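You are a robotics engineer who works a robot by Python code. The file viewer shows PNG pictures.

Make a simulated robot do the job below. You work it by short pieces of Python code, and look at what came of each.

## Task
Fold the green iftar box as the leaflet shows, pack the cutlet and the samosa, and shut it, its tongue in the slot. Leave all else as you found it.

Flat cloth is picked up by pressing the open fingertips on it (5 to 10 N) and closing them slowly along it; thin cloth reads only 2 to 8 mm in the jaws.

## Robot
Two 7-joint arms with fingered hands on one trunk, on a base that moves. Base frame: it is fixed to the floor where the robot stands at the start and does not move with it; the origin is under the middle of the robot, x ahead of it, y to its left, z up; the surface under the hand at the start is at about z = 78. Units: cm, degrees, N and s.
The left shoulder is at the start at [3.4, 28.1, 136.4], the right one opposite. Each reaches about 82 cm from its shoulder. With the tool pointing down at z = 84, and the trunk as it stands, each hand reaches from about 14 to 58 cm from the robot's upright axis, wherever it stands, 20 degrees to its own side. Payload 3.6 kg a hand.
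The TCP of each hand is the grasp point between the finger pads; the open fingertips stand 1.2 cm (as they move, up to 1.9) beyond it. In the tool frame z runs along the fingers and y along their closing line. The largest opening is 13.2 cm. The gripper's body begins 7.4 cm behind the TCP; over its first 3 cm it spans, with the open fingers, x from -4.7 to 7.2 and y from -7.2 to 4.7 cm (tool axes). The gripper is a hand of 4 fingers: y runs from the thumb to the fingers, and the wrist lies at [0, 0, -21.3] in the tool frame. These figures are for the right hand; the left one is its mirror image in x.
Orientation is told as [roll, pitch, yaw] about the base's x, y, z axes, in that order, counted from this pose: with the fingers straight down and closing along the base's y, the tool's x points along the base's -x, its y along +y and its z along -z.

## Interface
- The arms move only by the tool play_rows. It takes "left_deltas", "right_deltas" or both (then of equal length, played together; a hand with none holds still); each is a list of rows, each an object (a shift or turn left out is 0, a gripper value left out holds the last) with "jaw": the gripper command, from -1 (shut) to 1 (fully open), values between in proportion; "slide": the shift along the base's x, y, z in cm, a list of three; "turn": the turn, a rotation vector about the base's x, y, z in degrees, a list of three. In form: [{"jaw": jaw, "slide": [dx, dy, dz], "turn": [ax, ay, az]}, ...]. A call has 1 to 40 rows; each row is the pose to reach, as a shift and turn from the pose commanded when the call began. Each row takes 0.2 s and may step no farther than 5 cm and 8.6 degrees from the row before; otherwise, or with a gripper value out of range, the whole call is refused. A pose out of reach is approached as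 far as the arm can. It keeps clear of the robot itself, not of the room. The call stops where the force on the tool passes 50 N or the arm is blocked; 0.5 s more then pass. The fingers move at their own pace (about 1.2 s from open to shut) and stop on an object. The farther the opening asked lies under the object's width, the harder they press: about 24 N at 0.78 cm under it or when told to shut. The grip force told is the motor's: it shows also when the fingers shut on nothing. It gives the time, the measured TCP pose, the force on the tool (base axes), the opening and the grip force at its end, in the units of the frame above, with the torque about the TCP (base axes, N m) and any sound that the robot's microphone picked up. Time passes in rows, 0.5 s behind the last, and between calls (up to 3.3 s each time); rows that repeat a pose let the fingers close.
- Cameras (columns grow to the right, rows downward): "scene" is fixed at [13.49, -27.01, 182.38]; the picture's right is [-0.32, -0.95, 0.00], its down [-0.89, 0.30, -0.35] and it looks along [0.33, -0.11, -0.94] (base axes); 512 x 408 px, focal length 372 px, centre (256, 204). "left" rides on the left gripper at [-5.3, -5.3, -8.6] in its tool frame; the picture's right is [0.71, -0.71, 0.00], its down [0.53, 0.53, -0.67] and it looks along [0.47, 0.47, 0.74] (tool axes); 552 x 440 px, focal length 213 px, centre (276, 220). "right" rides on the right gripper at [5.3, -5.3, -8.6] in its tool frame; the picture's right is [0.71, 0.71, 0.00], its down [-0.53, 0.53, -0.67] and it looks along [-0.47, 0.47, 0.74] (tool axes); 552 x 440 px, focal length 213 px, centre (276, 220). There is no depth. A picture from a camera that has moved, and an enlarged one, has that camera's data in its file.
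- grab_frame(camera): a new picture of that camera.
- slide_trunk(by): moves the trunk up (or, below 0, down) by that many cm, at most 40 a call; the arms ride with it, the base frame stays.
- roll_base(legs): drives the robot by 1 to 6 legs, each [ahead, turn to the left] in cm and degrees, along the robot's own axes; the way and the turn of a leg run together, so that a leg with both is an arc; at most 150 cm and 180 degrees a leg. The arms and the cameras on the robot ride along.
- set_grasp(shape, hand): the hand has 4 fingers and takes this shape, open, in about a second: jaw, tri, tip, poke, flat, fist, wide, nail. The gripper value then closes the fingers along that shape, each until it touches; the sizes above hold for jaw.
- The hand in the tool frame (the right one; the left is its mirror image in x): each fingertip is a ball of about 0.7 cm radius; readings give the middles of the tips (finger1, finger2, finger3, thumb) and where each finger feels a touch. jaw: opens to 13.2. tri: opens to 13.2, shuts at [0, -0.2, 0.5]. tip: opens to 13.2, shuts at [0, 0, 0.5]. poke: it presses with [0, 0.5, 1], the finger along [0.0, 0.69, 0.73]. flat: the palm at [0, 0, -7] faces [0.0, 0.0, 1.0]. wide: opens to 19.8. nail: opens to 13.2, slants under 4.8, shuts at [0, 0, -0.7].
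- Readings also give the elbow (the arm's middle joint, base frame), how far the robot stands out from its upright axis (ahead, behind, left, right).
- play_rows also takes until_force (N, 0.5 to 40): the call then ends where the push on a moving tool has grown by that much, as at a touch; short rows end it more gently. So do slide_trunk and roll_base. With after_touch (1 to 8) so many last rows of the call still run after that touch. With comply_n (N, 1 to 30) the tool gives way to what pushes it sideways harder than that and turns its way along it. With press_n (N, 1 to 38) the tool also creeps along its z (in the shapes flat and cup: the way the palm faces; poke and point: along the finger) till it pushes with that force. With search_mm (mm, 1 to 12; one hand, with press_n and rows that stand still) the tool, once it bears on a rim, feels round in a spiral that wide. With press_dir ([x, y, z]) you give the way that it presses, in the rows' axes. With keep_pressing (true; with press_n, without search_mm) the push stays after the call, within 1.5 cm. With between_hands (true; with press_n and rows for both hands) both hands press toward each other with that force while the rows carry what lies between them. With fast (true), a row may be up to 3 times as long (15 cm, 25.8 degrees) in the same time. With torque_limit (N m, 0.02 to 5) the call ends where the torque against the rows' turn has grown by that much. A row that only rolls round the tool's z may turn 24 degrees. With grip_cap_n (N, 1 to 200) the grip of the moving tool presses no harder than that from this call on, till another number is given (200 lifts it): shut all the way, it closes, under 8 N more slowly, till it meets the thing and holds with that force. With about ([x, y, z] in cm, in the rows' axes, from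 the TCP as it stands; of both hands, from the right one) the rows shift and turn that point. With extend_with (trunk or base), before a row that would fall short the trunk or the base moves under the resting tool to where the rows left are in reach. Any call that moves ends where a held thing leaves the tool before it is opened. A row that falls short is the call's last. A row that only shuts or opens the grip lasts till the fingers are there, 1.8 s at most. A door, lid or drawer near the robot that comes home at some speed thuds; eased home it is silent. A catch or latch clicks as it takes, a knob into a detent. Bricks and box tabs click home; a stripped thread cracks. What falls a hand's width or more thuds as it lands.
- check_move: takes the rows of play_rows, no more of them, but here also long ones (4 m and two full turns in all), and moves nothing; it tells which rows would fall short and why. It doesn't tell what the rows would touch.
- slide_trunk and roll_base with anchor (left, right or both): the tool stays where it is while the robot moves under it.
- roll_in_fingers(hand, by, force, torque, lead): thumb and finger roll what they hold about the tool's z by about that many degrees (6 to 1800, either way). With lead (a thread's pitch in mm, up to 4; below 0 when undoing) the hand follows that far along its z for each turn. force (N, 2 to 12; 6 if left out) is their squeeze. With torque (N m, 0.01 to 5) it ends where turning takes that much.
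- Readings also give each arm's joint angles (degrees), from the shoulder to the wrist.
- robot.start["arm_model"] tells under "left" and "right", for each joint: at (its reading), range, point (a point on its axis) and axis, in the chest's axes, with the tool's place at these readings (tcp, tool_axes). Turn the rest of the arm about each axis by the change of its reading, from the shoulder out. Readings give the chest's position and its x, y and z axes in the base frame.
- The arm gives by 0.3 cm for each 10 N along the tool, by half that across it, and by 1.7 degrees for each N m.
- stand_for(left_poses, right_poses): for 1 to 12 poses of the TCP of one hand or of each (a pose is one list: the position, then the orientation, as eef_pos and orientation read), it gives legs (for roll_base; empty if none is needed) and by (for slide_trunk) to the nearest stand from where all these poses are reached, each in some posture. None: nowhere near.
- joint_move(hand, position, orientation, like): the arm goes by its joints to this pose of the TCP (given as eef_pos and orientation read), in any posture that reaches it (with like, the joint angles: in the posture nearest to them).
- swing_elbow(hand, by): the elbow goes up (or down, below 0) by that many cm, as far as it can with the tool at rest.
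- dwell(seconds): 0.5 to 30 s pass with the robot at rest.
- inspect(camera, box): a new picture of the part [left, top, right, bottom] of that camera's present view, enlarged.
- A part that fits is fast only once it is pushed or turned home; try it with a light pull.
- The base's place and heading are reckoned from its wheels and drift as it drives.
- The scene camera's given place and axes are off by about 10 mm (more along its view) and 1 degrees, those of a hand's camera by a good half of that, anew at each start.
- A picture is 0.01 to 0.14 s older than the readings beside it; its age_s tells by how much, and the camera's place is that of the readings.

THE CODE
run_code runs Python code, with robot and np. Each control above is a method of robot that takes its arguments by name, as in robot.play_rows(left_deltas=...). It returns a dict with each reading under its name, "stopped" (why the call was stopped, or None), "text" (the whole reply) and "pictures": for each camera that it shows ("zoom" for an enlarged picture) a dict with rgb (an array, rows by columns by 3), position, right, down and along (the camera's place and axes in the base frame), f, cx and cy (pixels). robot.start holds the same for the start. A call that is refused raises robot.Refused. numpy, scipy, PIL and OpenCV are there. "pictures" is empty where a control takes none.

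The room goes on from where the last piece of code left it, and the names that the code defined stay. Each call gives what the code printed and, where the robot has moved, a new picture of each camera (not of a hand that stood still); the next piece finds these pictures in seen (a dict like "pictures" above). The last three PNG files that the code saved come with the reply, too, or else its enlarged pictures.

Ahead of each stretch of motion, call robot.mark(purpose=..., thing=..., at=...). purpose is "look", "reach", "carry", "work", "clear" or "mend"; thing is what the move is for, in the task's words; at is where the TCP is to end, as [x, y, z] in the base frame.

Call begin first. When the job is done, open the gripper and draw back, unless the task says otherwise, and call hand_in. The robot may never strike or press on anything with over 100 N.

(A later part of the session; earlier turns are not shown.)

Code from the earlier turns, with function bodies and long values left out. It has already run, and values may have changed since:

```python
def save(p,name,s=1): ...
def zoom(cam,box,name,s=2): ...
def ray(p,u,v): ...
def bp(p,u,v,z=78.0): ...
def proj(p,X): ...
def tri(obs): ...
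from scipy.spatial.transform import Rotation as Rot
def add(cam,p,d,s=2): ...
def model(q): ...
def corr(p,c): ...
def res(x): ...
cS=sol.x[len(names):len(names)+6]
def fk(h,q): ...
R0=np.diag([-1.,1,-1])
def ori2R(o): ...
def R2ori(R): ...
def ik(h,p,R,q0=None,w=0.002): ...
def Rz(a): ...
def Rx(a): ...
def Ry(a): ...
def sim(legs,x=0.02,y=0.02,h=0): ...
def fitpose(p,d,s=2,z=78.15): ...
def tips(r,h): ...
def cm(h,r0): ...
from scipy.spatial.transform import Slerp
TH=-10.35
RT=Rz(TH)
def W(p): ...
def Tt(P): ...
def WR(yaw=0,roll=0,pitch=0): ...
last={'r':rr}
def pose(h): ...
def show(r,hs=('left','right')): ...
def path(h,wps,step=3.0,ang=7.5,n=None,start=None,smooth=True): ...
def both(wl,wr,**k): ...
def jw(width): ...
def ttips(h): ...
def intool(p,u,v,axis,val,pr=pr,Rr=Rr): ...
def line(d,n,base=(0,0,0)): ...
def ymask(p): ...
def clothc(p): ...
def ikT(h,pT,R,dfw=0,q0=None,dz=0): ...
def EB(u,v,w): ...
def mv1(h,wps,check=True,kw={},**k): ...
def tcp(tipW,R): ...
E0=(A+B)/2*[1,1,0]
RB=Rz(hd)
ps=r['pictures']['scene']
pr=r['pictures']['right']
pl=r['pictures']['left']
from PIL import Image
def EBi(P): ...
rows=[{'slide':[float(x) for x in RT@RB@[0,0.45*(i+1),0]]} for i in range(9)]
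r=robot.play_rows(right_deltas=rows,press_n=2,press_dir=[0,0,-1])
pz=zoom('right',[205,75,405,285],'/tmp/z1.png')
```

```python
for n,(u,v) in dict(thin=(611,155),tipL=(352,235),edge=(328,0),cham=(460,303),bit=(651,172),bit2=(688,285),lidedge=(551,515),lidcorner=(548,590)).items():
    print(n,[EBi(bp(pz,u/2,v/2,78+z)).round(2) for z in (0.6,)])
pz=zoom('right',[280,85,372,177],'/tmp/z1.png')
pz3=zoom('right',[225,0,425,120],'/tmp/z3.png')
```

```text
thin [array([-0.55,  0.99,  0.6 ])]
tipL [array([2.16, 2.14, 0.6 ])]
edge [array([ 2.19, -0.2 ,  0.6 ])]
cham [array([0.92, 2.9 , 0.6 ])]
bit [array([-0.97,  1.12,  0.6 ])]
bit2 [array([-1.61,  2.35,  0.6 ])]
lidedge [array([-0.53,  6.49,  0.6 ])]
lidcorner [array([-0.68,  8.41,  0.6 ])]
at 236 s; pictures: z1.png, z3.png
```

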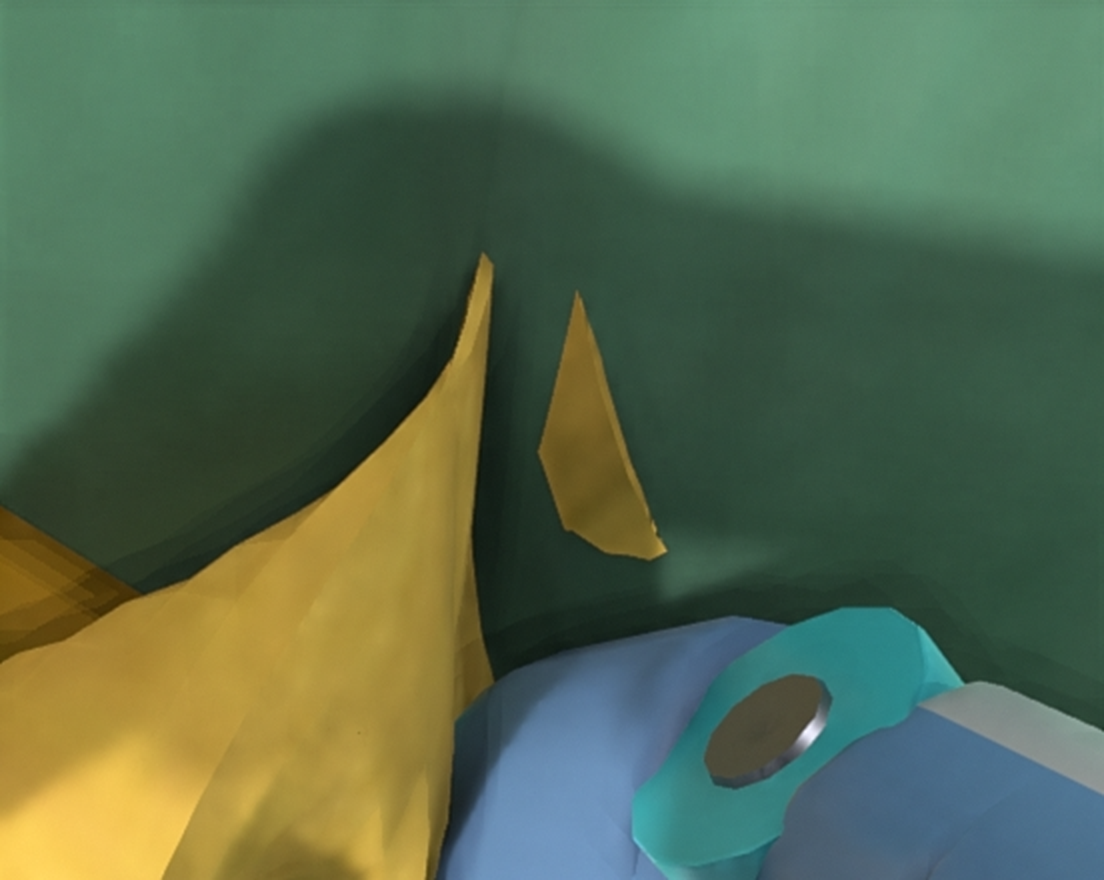

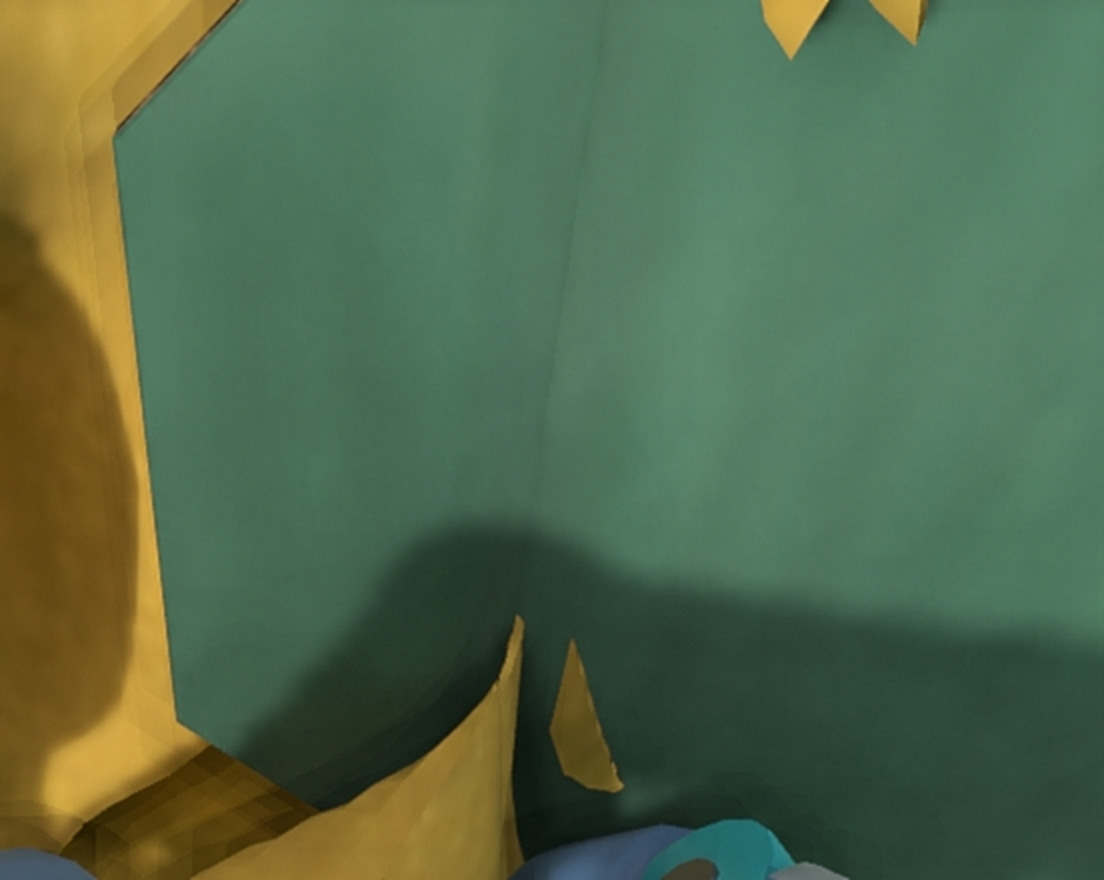

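```python
RC5=RT@RB@Ry(-6)@Rx(6)@Rz(45)@R0
tgt=EB(0.8,4.8,2.05)
robot.mark(purpose='mend',thing='yellow cloth caught on the tongue',at=[float(x) for x in tgt])
rows=path('right',[(tgt,RC5,None)],n=4)
for rw,w_ in zip(rows,(3.7,2.4,1.1,None)): rw['jaw']=float(jw(w_)) if w_ else -1.0
rows+= [dict(rows[-1]) for _ in range(3)]
r=robot.play_rows(right_deltas=rows); show(r)
print([EBi(p).round(2) for p in tips(last['r'],'right')])
pz=zoom('right',[185,45,405,265],'/tmp/z1.png')
pz2=zoom('scene',[165,85,275,180],'/tmp/z2.png')
```

```text
t 238.2 stopped: None
  left T [12.6  -1.6   2.32] ori [11.1, -9.6, -145.8] F [-0.87  1.98 31.5 ] w 8.06 g 0.1 q [ 36.   1. -58.  91.  37. -91.  18.]
  right T [35.04  3.68  2.21] ori [0.3, -8.5, 47.5] F [-0.94  0.13  5.1 ] w 0.39 g 12.8 q [ 58.  13. -56.  56.  55. -76. -90.]
  > left_mean force: [-0.67, 1.76, 30.57]
  > left_touch: [-, -, [4.73, -0.37, 1.36], [0.36, -4.97, 1.27]]
  > right_mean force: [-1.3, -0.13, 6.19]
  > right joints allow a turn about the tool's z of: [280.0, -80.0]
[array([-0.82,  3.31,  1.41]), array([0.65, 5.61, 1.25]), array([1.75, 5.95, 1.76]), array([1.55, 4.55, 1.55])]
at 240 s; pictures: scene, right, z1.png, z2.png
```

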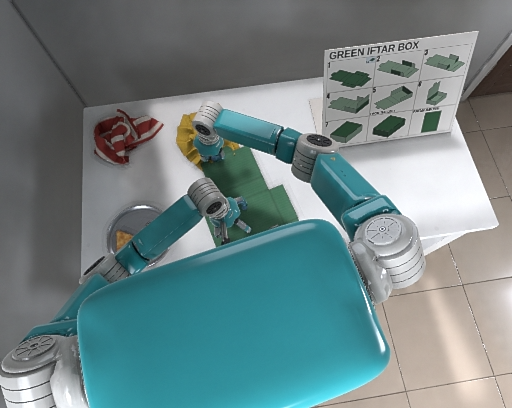

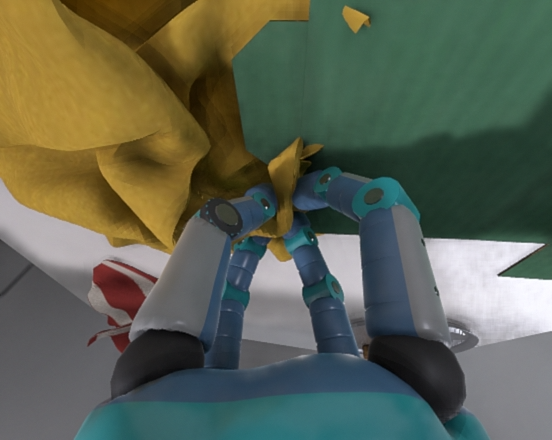

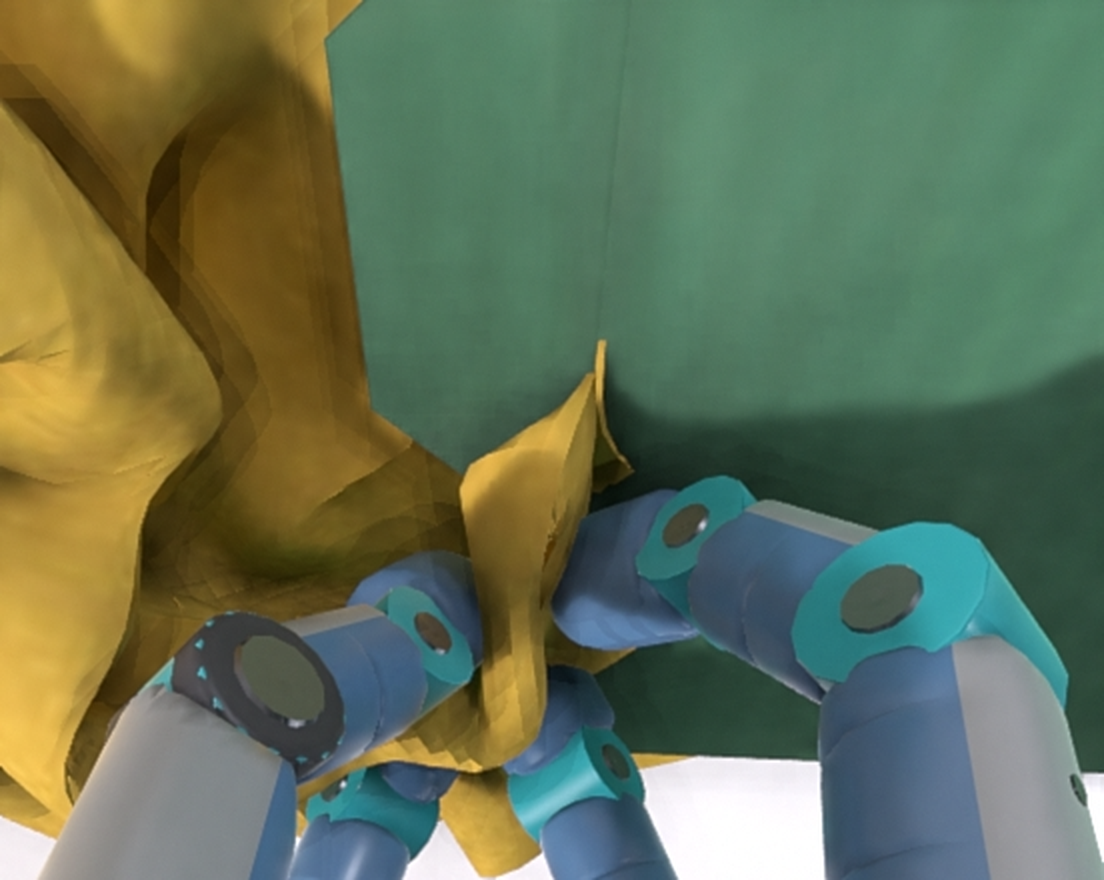

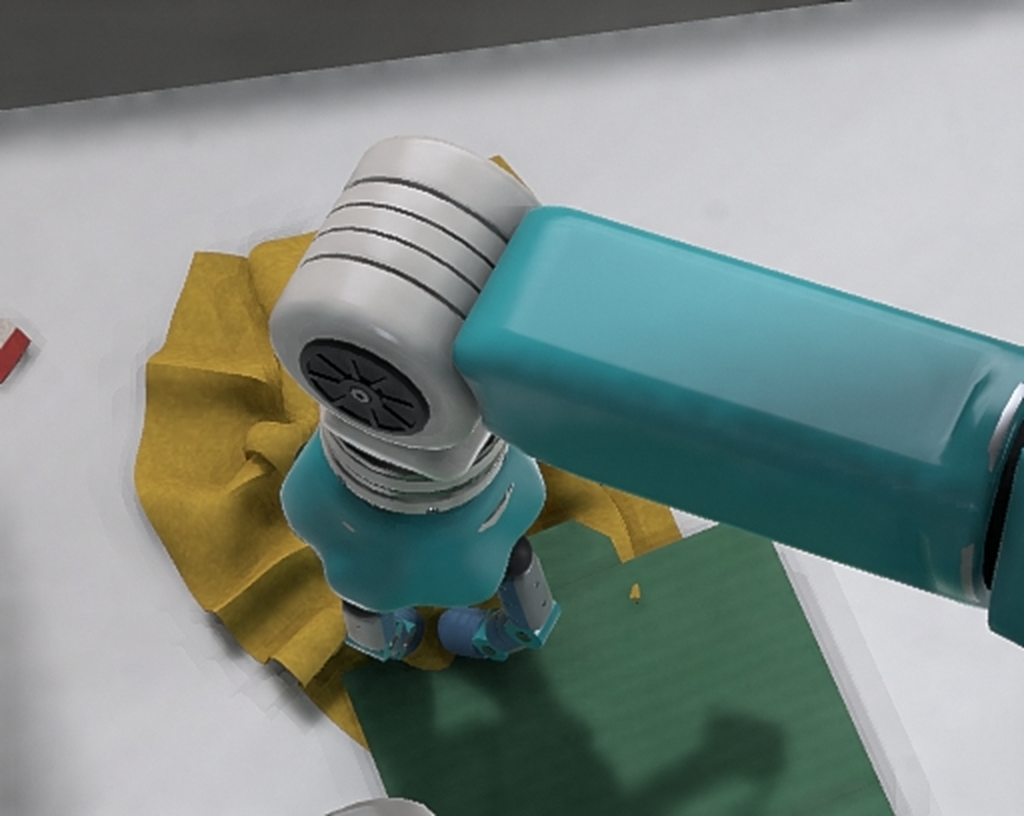

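```python
robot.mark(purpose='mend',thing='yellow cloth caught on the tongue',at=[float(x) for x in EB(0.8,10,3)])
rows=[{'slide':[float(x) for x in RT@RB@[0,0.1*(i+1),0.3*(i+1)]],'jaw':-1.0} for i in range(3)]
rows+=[dict(rows[-1])]
r=robot.play_rows(right_deltas=rows); show(r,['right'])
print([EBi(p).round(2) for p in tips(last['r'],'right')])
rows=[{'slide':[float(x) for x in RT@RB@[-0.04*(i+1),0.5*(i+1),0]]} for i in range(10)]
r=robot.play_rows(right_deltas=rows,until_force=5); show(r)
print([EBi(p).round(2) for p in tips(last['r'],'right')])
pz=zoom('right',[185,15,405,265],'/tmp/z1.png')
pz2=zoom('scene',[165,85,275,180],'/tmp/z2.png')
```

```text
t 241.9 stopped: None
  right T [34.75  3.66  2.72] ori [0.3, -8.4, 47.3] F [-3.7  -3.12  0.8 ] w 0.27 g 23.6 q [ 58.  14. -56.  58.  55. -77. -89.]
  > left_touch: [-, -, [4.78, -0.4, 1.24], [0.36, -4.96, 1.23]]
  > right joints allow a turn about the tool's z of: [270.0, -90.0]
[array([-0.24,  4.22,  2.55]), array([0.38, 5.56, 2.06]), array([1.27, 5.86, 2.32]), array([1.28, 4.67, 2.07])]
t 244.7 stopped: None
  left T [12.51 -1.59  2.27] ori [10.3, -9.8, -145.8] F [-1.48  1.97 32.2 ] w 7.9 g 0.0 q [ 36.   1. -57.  91.  38. -92.  18.]
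  right T [33.52  8.41  2.79] ori [-0.1, -8.4, 47.5] F [ 1.05 -4.08 -0.1 ] w 0.22 g 23.6 q [ 61.   6. -56.  50.  53. -75. -88.]
  > left_touch: [-, -, [4.68, -0.4, 1.14], [0.47, -4.88, 1.21]]
  > right joints allow a turn about the tool's z of: [240.0, -90.0]
[array([-0.29,  9.3 ,  2.6 ]), array([ 0.18, 10.46,  2.12]), array([ 1.07, 10.77,  2.39]), array([1.1 , 9.58, 2.15])]
at 246 s; pictures: scene, right, z1.png, z2.png
```

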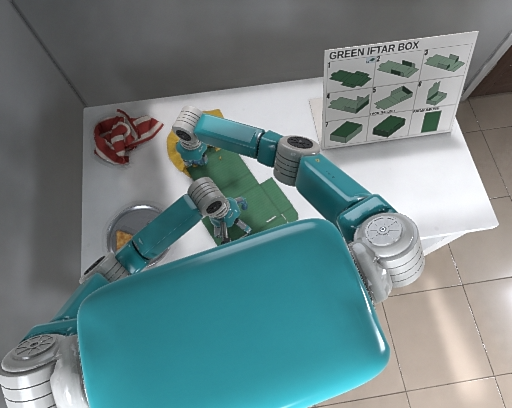

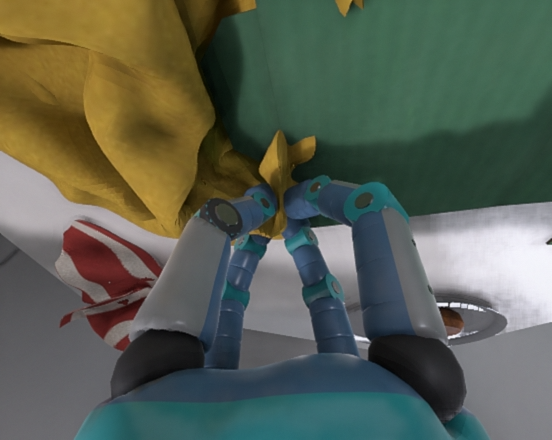

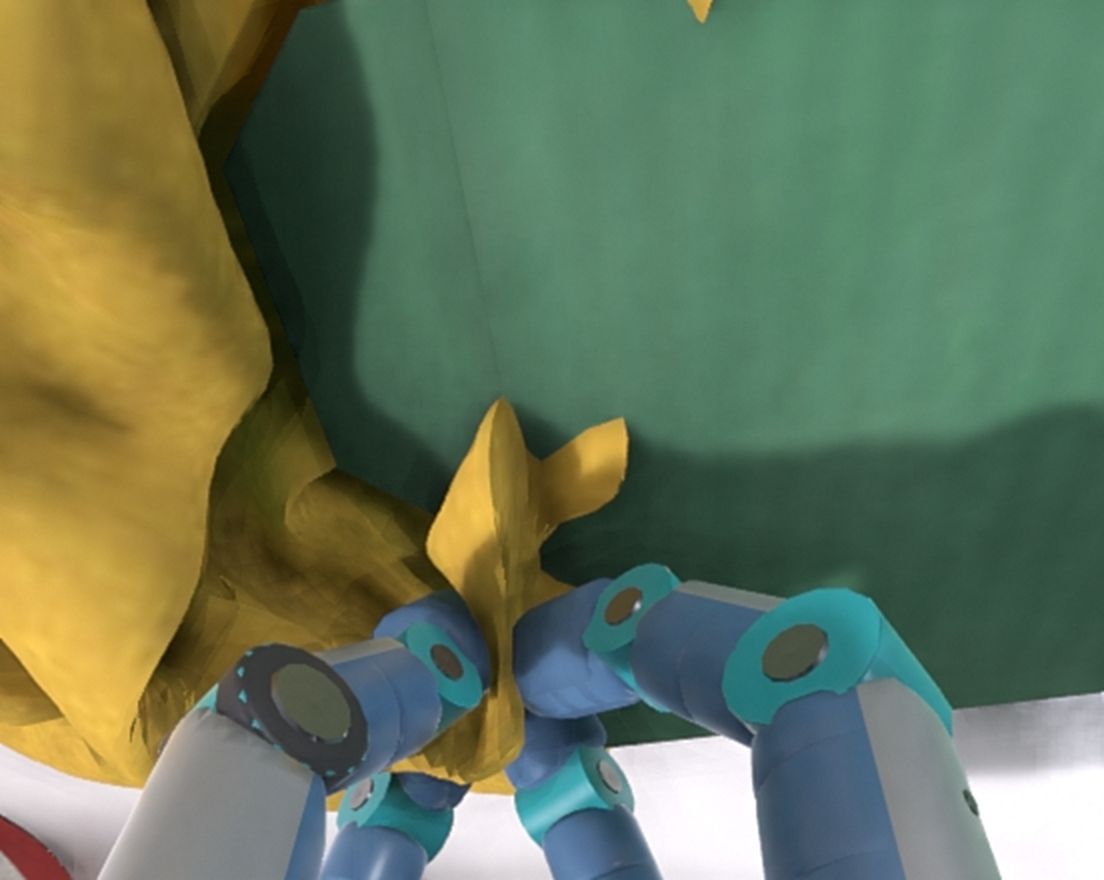

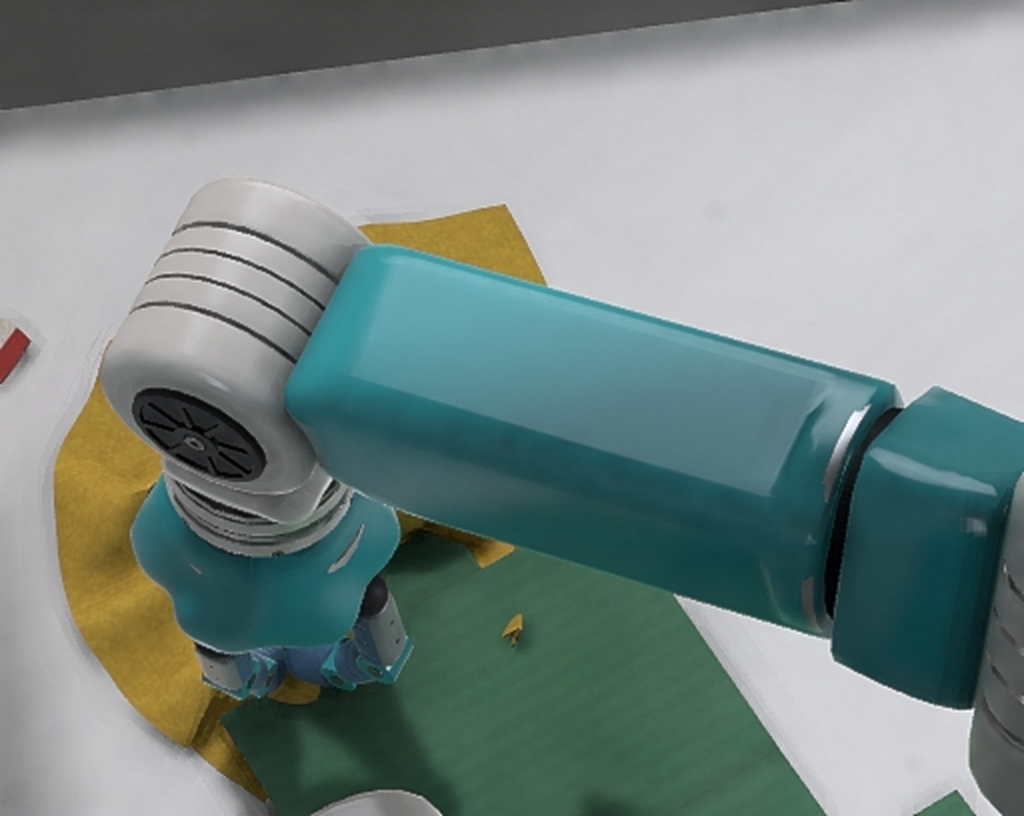

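```python
pa=zoom('right',[245,110,337,202],'/tmp/z1.png')
pb=zoom('right',[210,0,380,90],'/tmp/z2.png')
pc=zoom('scene',[170,130,320,260],'/tmp/z3.png')
```

```text
at 246 s; pictures: z1.png, z2.png, z3.png
```

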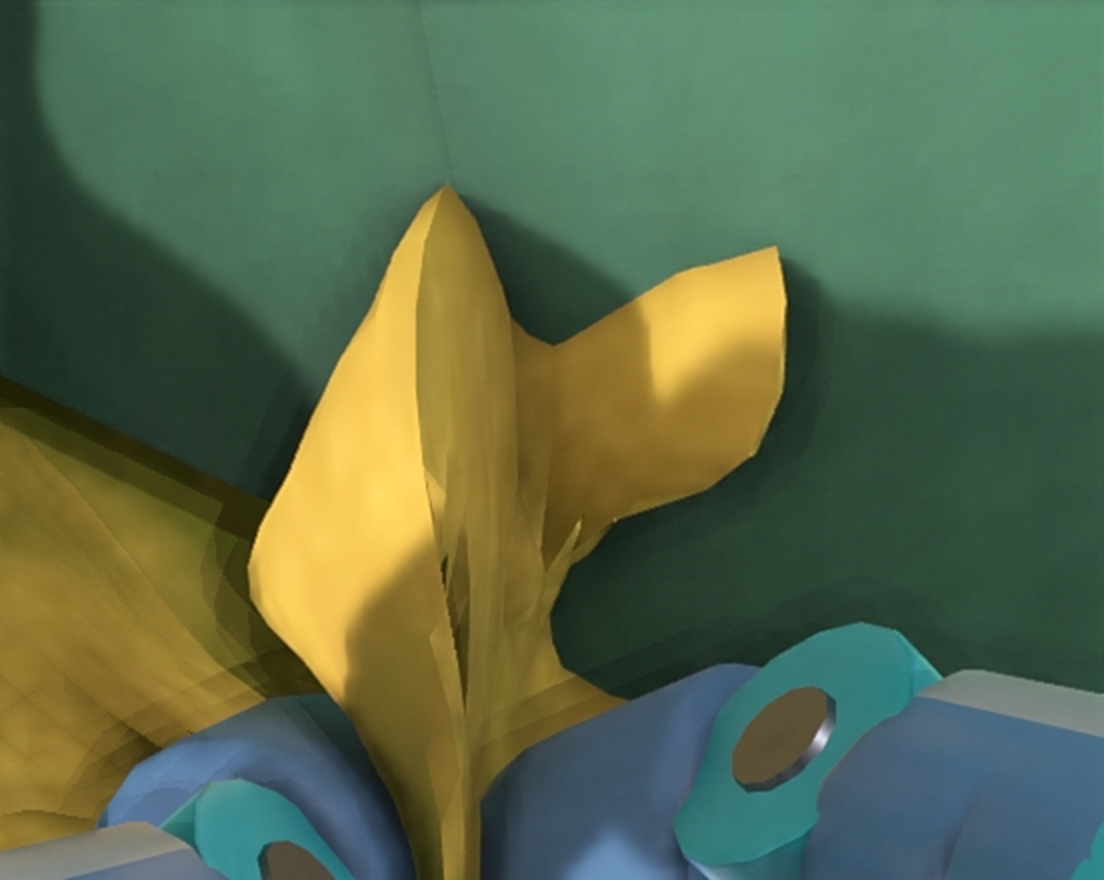

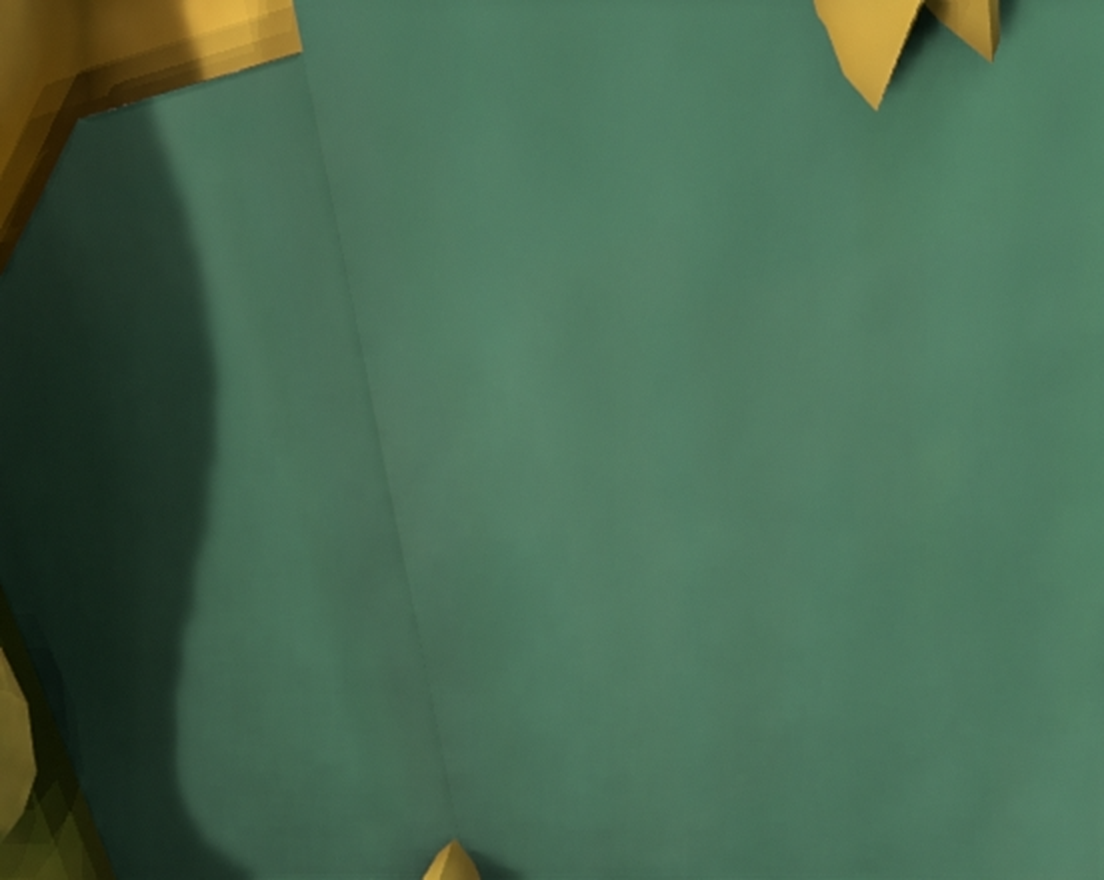

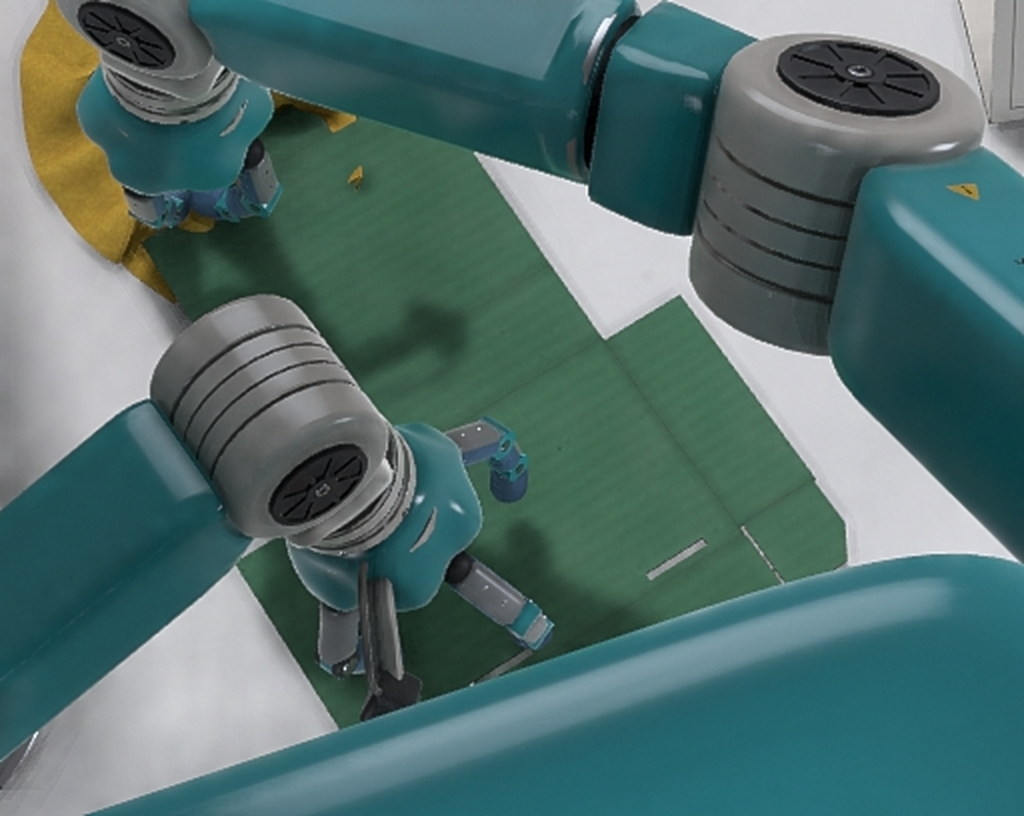

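```python
x,e=fitpose(corr(pc,cS),dict(notchR=(743,527),backR=(607,339),sideR_back=(681,296),sideR_front=(816,481),slotR_bi=(646,573),slotR_bo=(702,539),sideL_back=(237,567)))
print(x,e,Tt([x[0],x[1],78]),x[2]-TH)
hd=x[2]-TH; B0=Tt([x[0],x[1],78]); RB=Rz(hd); E0=B0+RB@[27.8,0,0]; print('E0',E0)
for n,p,(u,v) in (('thin',pa,(447,187)),('fing',pa,(778,247)),('rootR',pb,(301,52)),('chamR',pb,(79,119)),('T',pb,(877,108))):
    print(n,[EBi(bp(p,u/2,v/2,78+z)).round(2) for z in (0.6,1.0)])
print([EBi(p).round(2) for p in tips(last['r'],'right')])
def segd(a,b,c,d,n=12):
    s=np.linspace(0,1,n)[:,None];A=a+(b-a)*s;B=c+(d-c)*s
    return np.linalg.norm(A[:,None]-B[None],axis=2).min()
def caps(h,pT,R,rt=0.7,q0=None):
    q,err=ikT(h,pT,R,q0=q0);C=np.array(last['chest'][0]);A=np.array(last['chest'][1]).T
    pts=[C+A@p for p in fk(h,q)[2]];P=W(pT);t=lambda x:P+R@np.array(x,float)
    L=[('fore',pts[3],t([0,0,-21.3]),4.5),('wrist',t([0,0,-21.3]),t([0,0,-11]),4.6)]
    sx=1 if h=='right' else -1
    L.append(('cam',t([5.3*sx,-5.3,-8.6]),t([3*sx,-3,-11]),1.8))
    for k,d in enumerate(([1,0],[0,1],[-1,0],[0,-1])):
        d=np.array(d);j=[np.r_[d*rt,0.5],np.r_[d*(rt+1.5),-1.1],np.r_[d*(4.5+0.45*(rt-0.7)),-3.5],np.r_[d*3.5,-8.5]]
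        for i in range(3): L.append((f'f{k}{i}',t(j[i]),t(j[i+1]),0.95))
    return L,q,err
def clear(L1,L2):
    return min((round(segd(a[1],a[2],b[1],b[2])-a[3]-b[3],2),a[0],b[0]) for a in L1 for b in L2)
pR,RR=pose('right')
LR0,qr,er=caps('right',Tt(pR),RR)
for roll in (0,15,25):
    RR2=RT@RB@Rx(roll)@RB.T@RT.T@RR
    LR1,qr,er=caps('right',Tt(EB(0.5,3.2,4.2)),RR2)
    for (u,v) in ((-6,1),(-7,0),(-5,2)):
      for pit,rl in ((-30,0),(-30,-12),(-35,0)):
        RL=RT@RB@Ry(pit)@Rx(rl)@Rz(-135)@R0
        LL,ql,el=caps('left',Tt(EB(u,v,1.7)),RL)
        print(roll,(u,v),pit,rl,clear(LL,LR0),clear(LL,LR1),round(el,2),round(er,2))
```

```text
[ 44.71 -37.73  14.31   1.  ] 0.1227865314850689 [ 9.69 -7.95  0.  ] 24.656556134485783
E0 [34.95  3.65  0.  ]
thin [array([0.11, 1.22, 0.6 ]), array([0.04, 1.05, 1.  ])]
fing [array([-1.47,  1.79,  0.6 ]), array([-1.48,  1.59,  1.  ])]
rootR [array([ 0.09, -2.96,  0.6 ]), array([ 0.02, -2.97,  1.  ])]
chamR [array([ 1.34, -2.96,  0.6 ]), array([ 1.22, -2.97,  1.  ])]
T [array([-2.77, -2.16,  0.6 ]), array([-2.73, -2.19,  1.  ])]
[array([-0.22,  4.35,  2.6 ]), array([0.5 , 5.38, 2.12]), array([1.43, 5.48, 2.39]), array([1.2 , 4.32, 2.15])]
0 (-6, 1) -30 0 (np.float64(-0.93), 'wrist', 'fore') (np.float64(0.7), 'wrist', 'fore') 0.0 0.0
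0 (-6, 1) -30 -12 (np.float64(0.45), 'f01', 'f01') (np.float64(0.56), 'f11', 'f01') 0.0 0.0
0 (-6, 1) -35 0 (np.float64(0.43), 'f01', 'f01') (np.float64(1.25), 'f11', 'f01') 0.0 0.0
0 (-7, 0) -30 0 (np.float64(-0.9), 'wrist', 'fore') (np.float64(0.51), 'wrist', 'fore') 0.0 0.0
0 (-7, 0) -30 -12 (np.float64(0.67), 'f01', 'f01') (np.float64(1.93), 'f11', 'f01') 0.0 0.0
0 (-7, 0) -35 0 (np.float64(0.46), 'wrist', 'fore') (np.float64(1.91), 'f01', 'f01') 0.0 0.0
0 (-5, 2) -30 0 (np.float64(-0.77), 'wrist', 'fore') (np.float64(-0.15), 'f12', 'f01') 0.0 0.0
0 (-5, 2) -30 -12 (np.float64(0.31), 'f01', 'f01') (np.float64(-0.81), 'f11', 'f01') 0.0 0.0
0 (-5, 2) -35 0 (np.float64(0.28), 'f01', 'f01') (np.float64(0.01), 'f11', 'f01') 0.0 0.0
15 (-6, 1) -30 0 (np.float64(-0.93), 'wrist', 'fore') (np.float64(0.32), 'f11', 'f01') 0.0 0.0
15 (-6, 1) -30 -12 (np.float64(0.45), 'f01', 'f01') (np.float64(0.01), 'f11', 'f01') 0.0 0.0
15 (-6, 1) -35 0 (np.float64(0.43), 'f01', 'f01') (np.float64(0.51), 'f11', 'f01') 0.0 0.0
15 (-7, 0) -30 0 (np.float64(-0.9), 'wrist', 'fore') (np.float64(1.65), 'f11', 'f01') 0.0 0.0
15 (-7, 0) -30 -12 (np.float64(0.67), 'f01', 'f01') (np.float64(1.37), 'f11', 'f01') 0.0 0.0
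15 (-7, 0) -35 0 (np.float64(0.46), 'wrist', 'fore') (np.float64(1.84), 'f11', 'f01') 0.0 0.0
15 (-5, 2) -30 0 (np.float64(-0.77), 'wrist', 'fore') (np.float64(-0.97), 'f11', 'f01') 0.0 0.0
15 (-5, 2) -30 -12 (np.float64(0.31), 'f01', 'f01') (np.float64(-1.25), 'f11', 'f01') 0.0 0.0
15 (-5, 2) -35 0 (np.float64(0.28), 'f01', 'f01') (np.float64(-0.8), 'f11', 'f01') 0.0 0.0
25 (-6, 1) -30 0 (np.float64(-0.93), 'wrist', 'fore') (np.float64(-0.06), 'f11', 'f01') 0.0 0.0
25 (-6, 1) -30 -12 (np.float64(0.45), 'f01', 'f01') (np.float64(-0.17), 'f11', 'f01') 0.0 0.0
25 (-6, 1) -35 0 (np.float64(0.43), 'f01', 'f01') (np.float64(0.16), 'f11', 'f01') 0.0 0.0
25 (-7, 0) -30 0 (np.float64(-0.9), 'wrist', 'fore') (np.float64(1.29), 'f11', 'f01') 0.0 0.0
25 (-7, 0) -30 -12 (np.float64(0.67), 'f01', 'f01') (np.float64(1.1), 'f11', 'f02') 0.0 0.0
25 (-7, 0) -35 0 (np.float64(0.46), 'wrist', 'fore') (np.float64(1.47), 'f11', 'f01') 0.0 0.0
25 (-5, 2) -30 0 (np.float64(-0.77), 'wrist', 'fore') (np.float64(-1.4), 'f11', 'f01') 0.0 0.0
25 (-5, 2) -30 -12 (np.float64(0.31), 'f01', 'f01') (np.float64(-1.1), 'f11', 'f01') 0.0 0.0
25 (-5, 2) -35 0 (np.float64(0.28), 'f01', 'f01') (np.float64(-1.11), 'f11', 'f01') 0.0 0.0
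at 246 s; pictures: none, as the robot has not moved
```

```python
for n,p,(u,v) in (('tipL',pz,(334,468)),('tipR',pz,(226,160)),('thin',pz,(502,397))):
    print(n,[EBi(bp(p,u/2,v/2,78+z)).round(2) for z in (0.6,1.0)])
pz4=zoom('right',[185,15,405,265],'/tmp/z1.png')
print(np.abs(pz4['rgb'].astype(int)-pz['rgb']).mean())
print(last['r']['text'])
```

```text
tipL [array([2.74, 1.75, 0.6 ]), array([2.57, 1.55, 1.  ])]
tipR [array([ 2.62, -2.02,  0.6 ]), array([ 2.45, -2.07,  1.  ])]
thin [array([0.07, 1.11, 0.6 ]), array([-0.  ,  0.94,  1.  ])]
2.5541021629336846
clock: 244.7
left_eef_pos: [48.62, -31.99, 80.27]
left_orientation: [10.3, -9.8, -145.8]
left_wrist_force: [-1.1, 2.2, 32.2]
left_still pressing with: 32
left_moment: [1.14, -0.07, 0.39]
left_width: 7.9
left_gripper_force: 0.0
left_shape: jaw
left_fingertips: [[-4.64, 0.01, 0.54], [-0.02, 4.71, 0.57], [4.6, 0.06, 0.58], [0.1, -4.51, 0.43]]
left_touch: [-, -, [4.68, -0.4, 1.14], [0.47, -4.88, 1.21]]
left_joint angles: [36.2, 1.1, -57.4, 90.6, 37.8, -91.6, 17.8]
left_elbow: [39.18, -0.32, 96.08]
right_eef_pos: [71.09, -25.92, 80.79]
right_orientation: [-0.1, -8.4, 47.5]
right_wrist_force: [0.3, -4.2, -0.1]
right_moment: [0.01, -0.02, 0.02]
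right_width: 0.22
right_gripper_force: 23.6
right_shape: jaw
right_fingertips: [[1.09, 0.01, 0.03], [0.01, 0.48, 0.67], [-0.86, 0.06, 0.53], [0.0, -0.79, 0.65]]
right_joint angles: [61.2, 6.1, -56.2, 49.9, 53.4, -75.4, -87.9]
right_elbow: [48.85, -48.38, 106.55]
right joints allow a turn about the tool's z of: [240.0, -90.0]
trunk travel left (down, up): [-48.7, 18.9]
robot x, y, heading: [17.53, -24.8, 0.3]
stands out: [57.4, 26.0, 34.5, 34.7]
chest position: [17.72, -24.92, 120.94]
chest axes: [[0.9999, 0.0081, -0.0117], [-0.0081, 1.0, 0.0], [0.0117, 0.0001, 0.9999]]
at 246 s; pictures: z1.png
```

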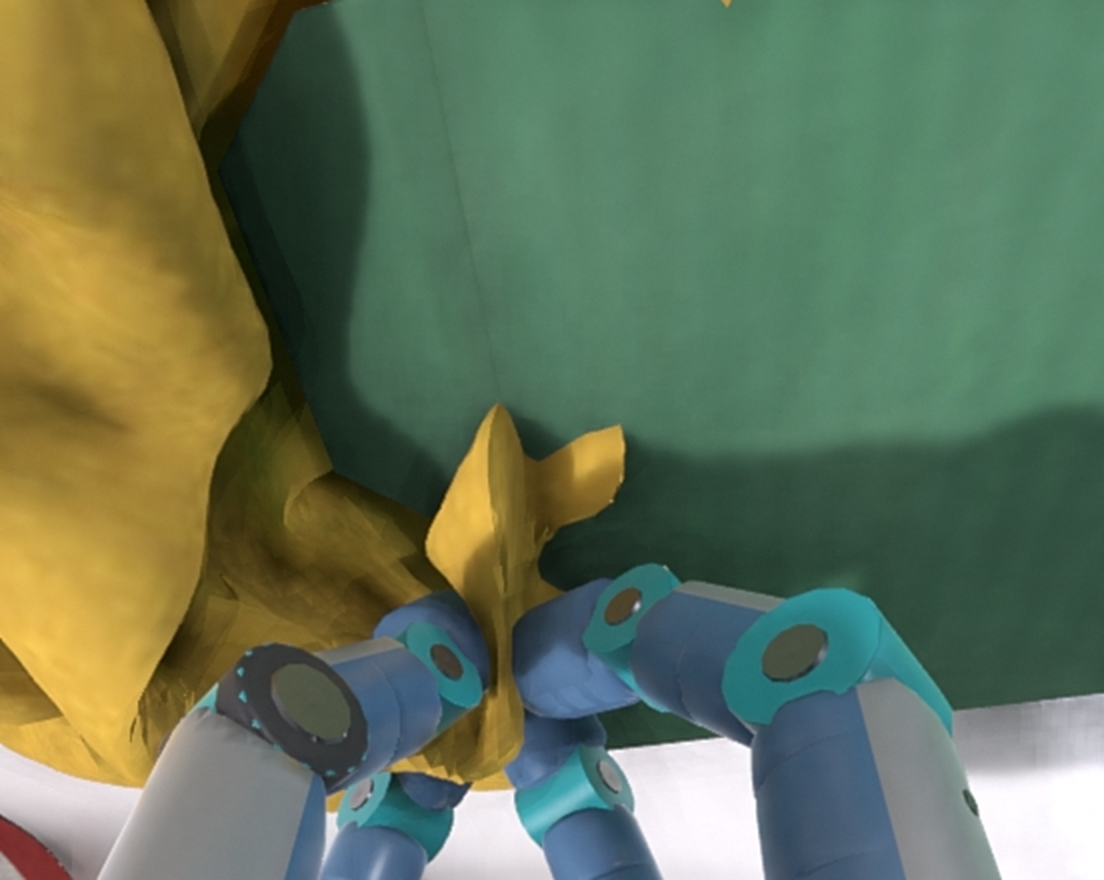

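```python
RL=RT@RB@Ry(-34)@Rx(-6)@Rz(-135)@R0
robot.mark(purpose='mend',thing='hold the lid while the cloth is drawn out',at=[float(x) for x in EB(-7,0,1.8)])
r=robot.play_rows(left_deltas=[{'slide':[0,0,0]}]*4,press_n=2,press_dir=[0,0,-1]); show(r,['left'])
pL,RLc=pose('left');pR,RR=pose('right')
wl=[(pL+[0,0,1.5],RLc,None),(EB(-13,1,4.2),None,None),(EB(-7,0,2.9),RL,None)]
Rmid=Slerp([0,1],Rot.from_matrix([RLc,RL]))(0.65).as_matrix(); wl[1]=(wl[1][0],Rmid,None)
wr=[(EB(0.3,3.9,3.7),RR,None),(EB(0.2,2.9,4.4),RR,None)]
b=both(wl,wr,step=2.2,ang=6)
for i,rw in enumerate(b['left_deltas']):
    if i>=1: rw['jaw']=float(jw(max(0.6,8-1.4*i)))
print(len(b['left_deltas']),robot.check_move(**b)['text'])
r=robot.play_rows(**b); show(r)
print([EBi(p).round(2) for p in tips(last['r'],'left')])
pz=zoom('right',[185,15,405,265],'/tmp/z1.png')
pz2=zoom('scene',[165,85,295,200],'/tmp/z2.png')
```

```text
t 247.4 stopped: None
  left T [12.4  -1.52  2.52] ori [11.2, -10.9, -146.5] F [0.18 0.13 3.3 ] w 8.31 g 0.0 q [ 36.   2. -57.  92.  38. -91.  17.]
  > left_mean force: [-0.04, 0.45, 8.68]
  > left_touch: [-, -, [4.96, -0.4, 1.28], -]
  > right_mean force: [-0.56, -1.03, -0.39]
  > left joints allow a turn about the tool's z of: [220.0, -40.0]
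9 every row is in reach
left fingertips at the last pose, as now bent (base frame): [[63.2, -36.5, 78.7], [68.5, -35.1, 82.4], [67.3, -28.6, 81.7], [61.8, -29.9, 77.9]]
right fingertips at the last pose, as now bent (base frame): [[70.3, -28.8, 82.4], [70.7, -27.6, 81.8], [71.6, -27.4, 82.1], [71.7, -28.5, 81.8]]
t 250.1 stopped: stopped in row 9 (left hand): the held thing left the tool; the commanded pose is now the measured one
  left T [28.73  0.63  2.89] ori [29.2, 19.5, -117.3] F [1.42 0.56 1.5 ] w 0.6 g 0.1 q [ 49.  -8. -64.  65.   6. -82.  43.]
  right T [34.13  6.2   4.23] ori [0.2, -8.5, 47.5] F [ 0.26  0.25 -0.5 ] w 0.21 g 23.9 q [ 60.  11. -55.  58.  54. -79. -86.]
  > left_touch: [-, -, -, [-0.42, -0.76, 1.03]]
  > left joints allow a turn about the tool's z of: [210.0, 0.0]
  > right joints allow a turn about the tool's z of: [180.0, -90.0]
  > stopped in row 9 (left hand): the held thing left the tool; the commanded pose is now the measured one
[array([-7.22, -0.88,  2.22]), array([-6.21, -0.81,  2.93]), array([-5.98,  0.49,  2.64]), array([-7.21,  0.44,  2.07])]
at 250 s; pictures: scene, right, left, z1.png, z2.png
```

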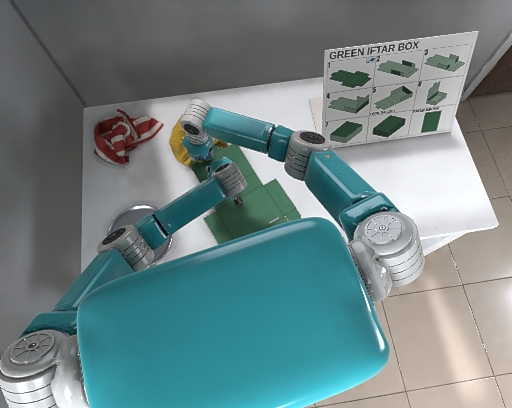

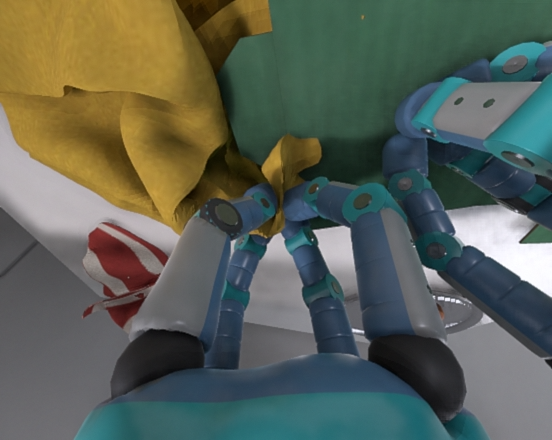

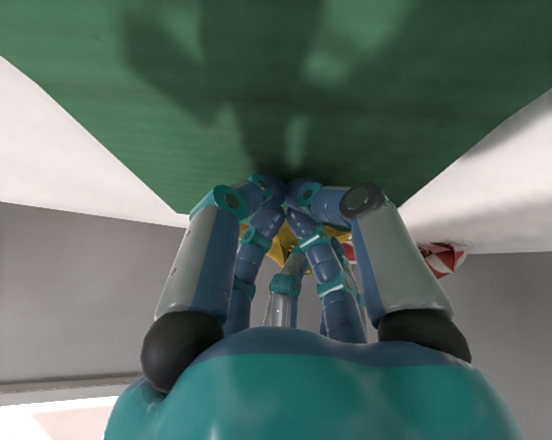

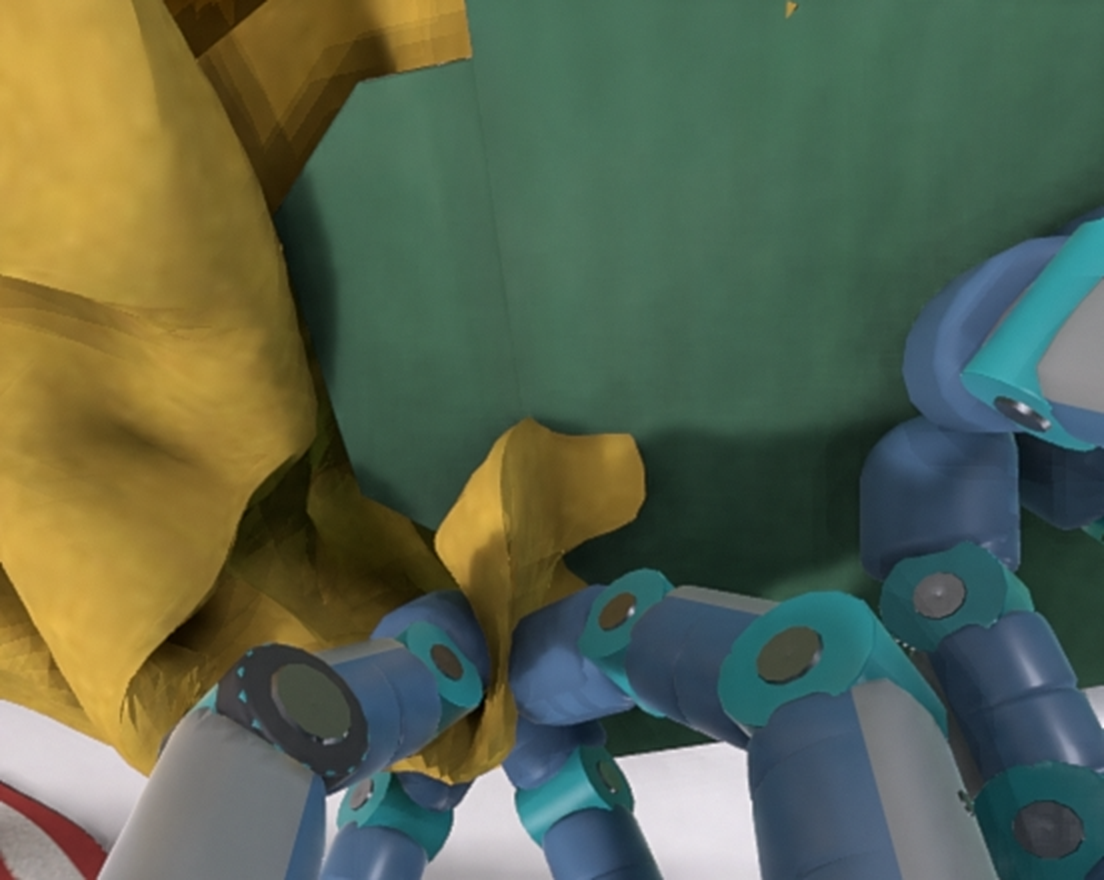

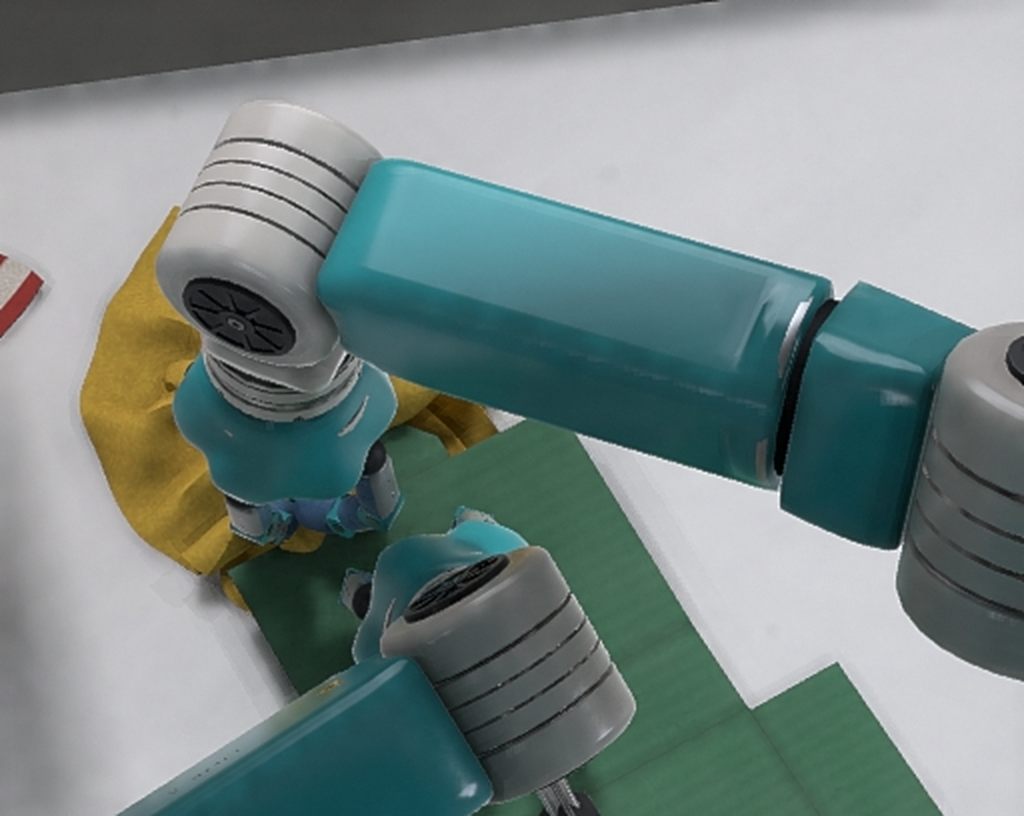

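```python
robot.mark(purpose='mend',thing='draw the cloth out of the crease',at=[float(x) for x in EB(0.2,2.9,6)])
rows=[{'slide':[0,0,-0.3*(i+1)]} for i in range(4)]
r=robot.play_rows(left_deltas=rows,until_force=18); show(r)
print([EBi(p).round(2) for p in tips(last['r'],'left')])
pz=zoom('right',[185,15,405,265],'/tmp/z1.png')
```

```text
t 251.5 stopped: None
  left T [28.59  0.45  1.98] ori [29.4, 19.5, -117.2] F [-2.87  2.93 12.3 ] w 0.59 g 0.0 q [ 51.  -8. -67.  63.   8. -80.  46.]
  right T [34.14  6.18  4.2 ] ori [0.2, -8.5, 47.6] F [ 0.71  0.03 -1.3 ] w 0.17 g 24.4 q [ 60.  11. -55.  58.  54. -78. -87.]
  > left_touch: [[-0.52, -0.28, 0.9], -, -, [-0.42, -0.68, 1.15]]
  > left joints allow a turn about the tool's z of: [180.0, 0.0]
[array([-7.46, -0.93,  1.41]), array([-6.41, -0.92,  2.03]), array([-6.19,  0.39,  1.73]), array([-7.24,  0.23,  1.34])]
at 252 s; pictures: scene, left, z1.png
```

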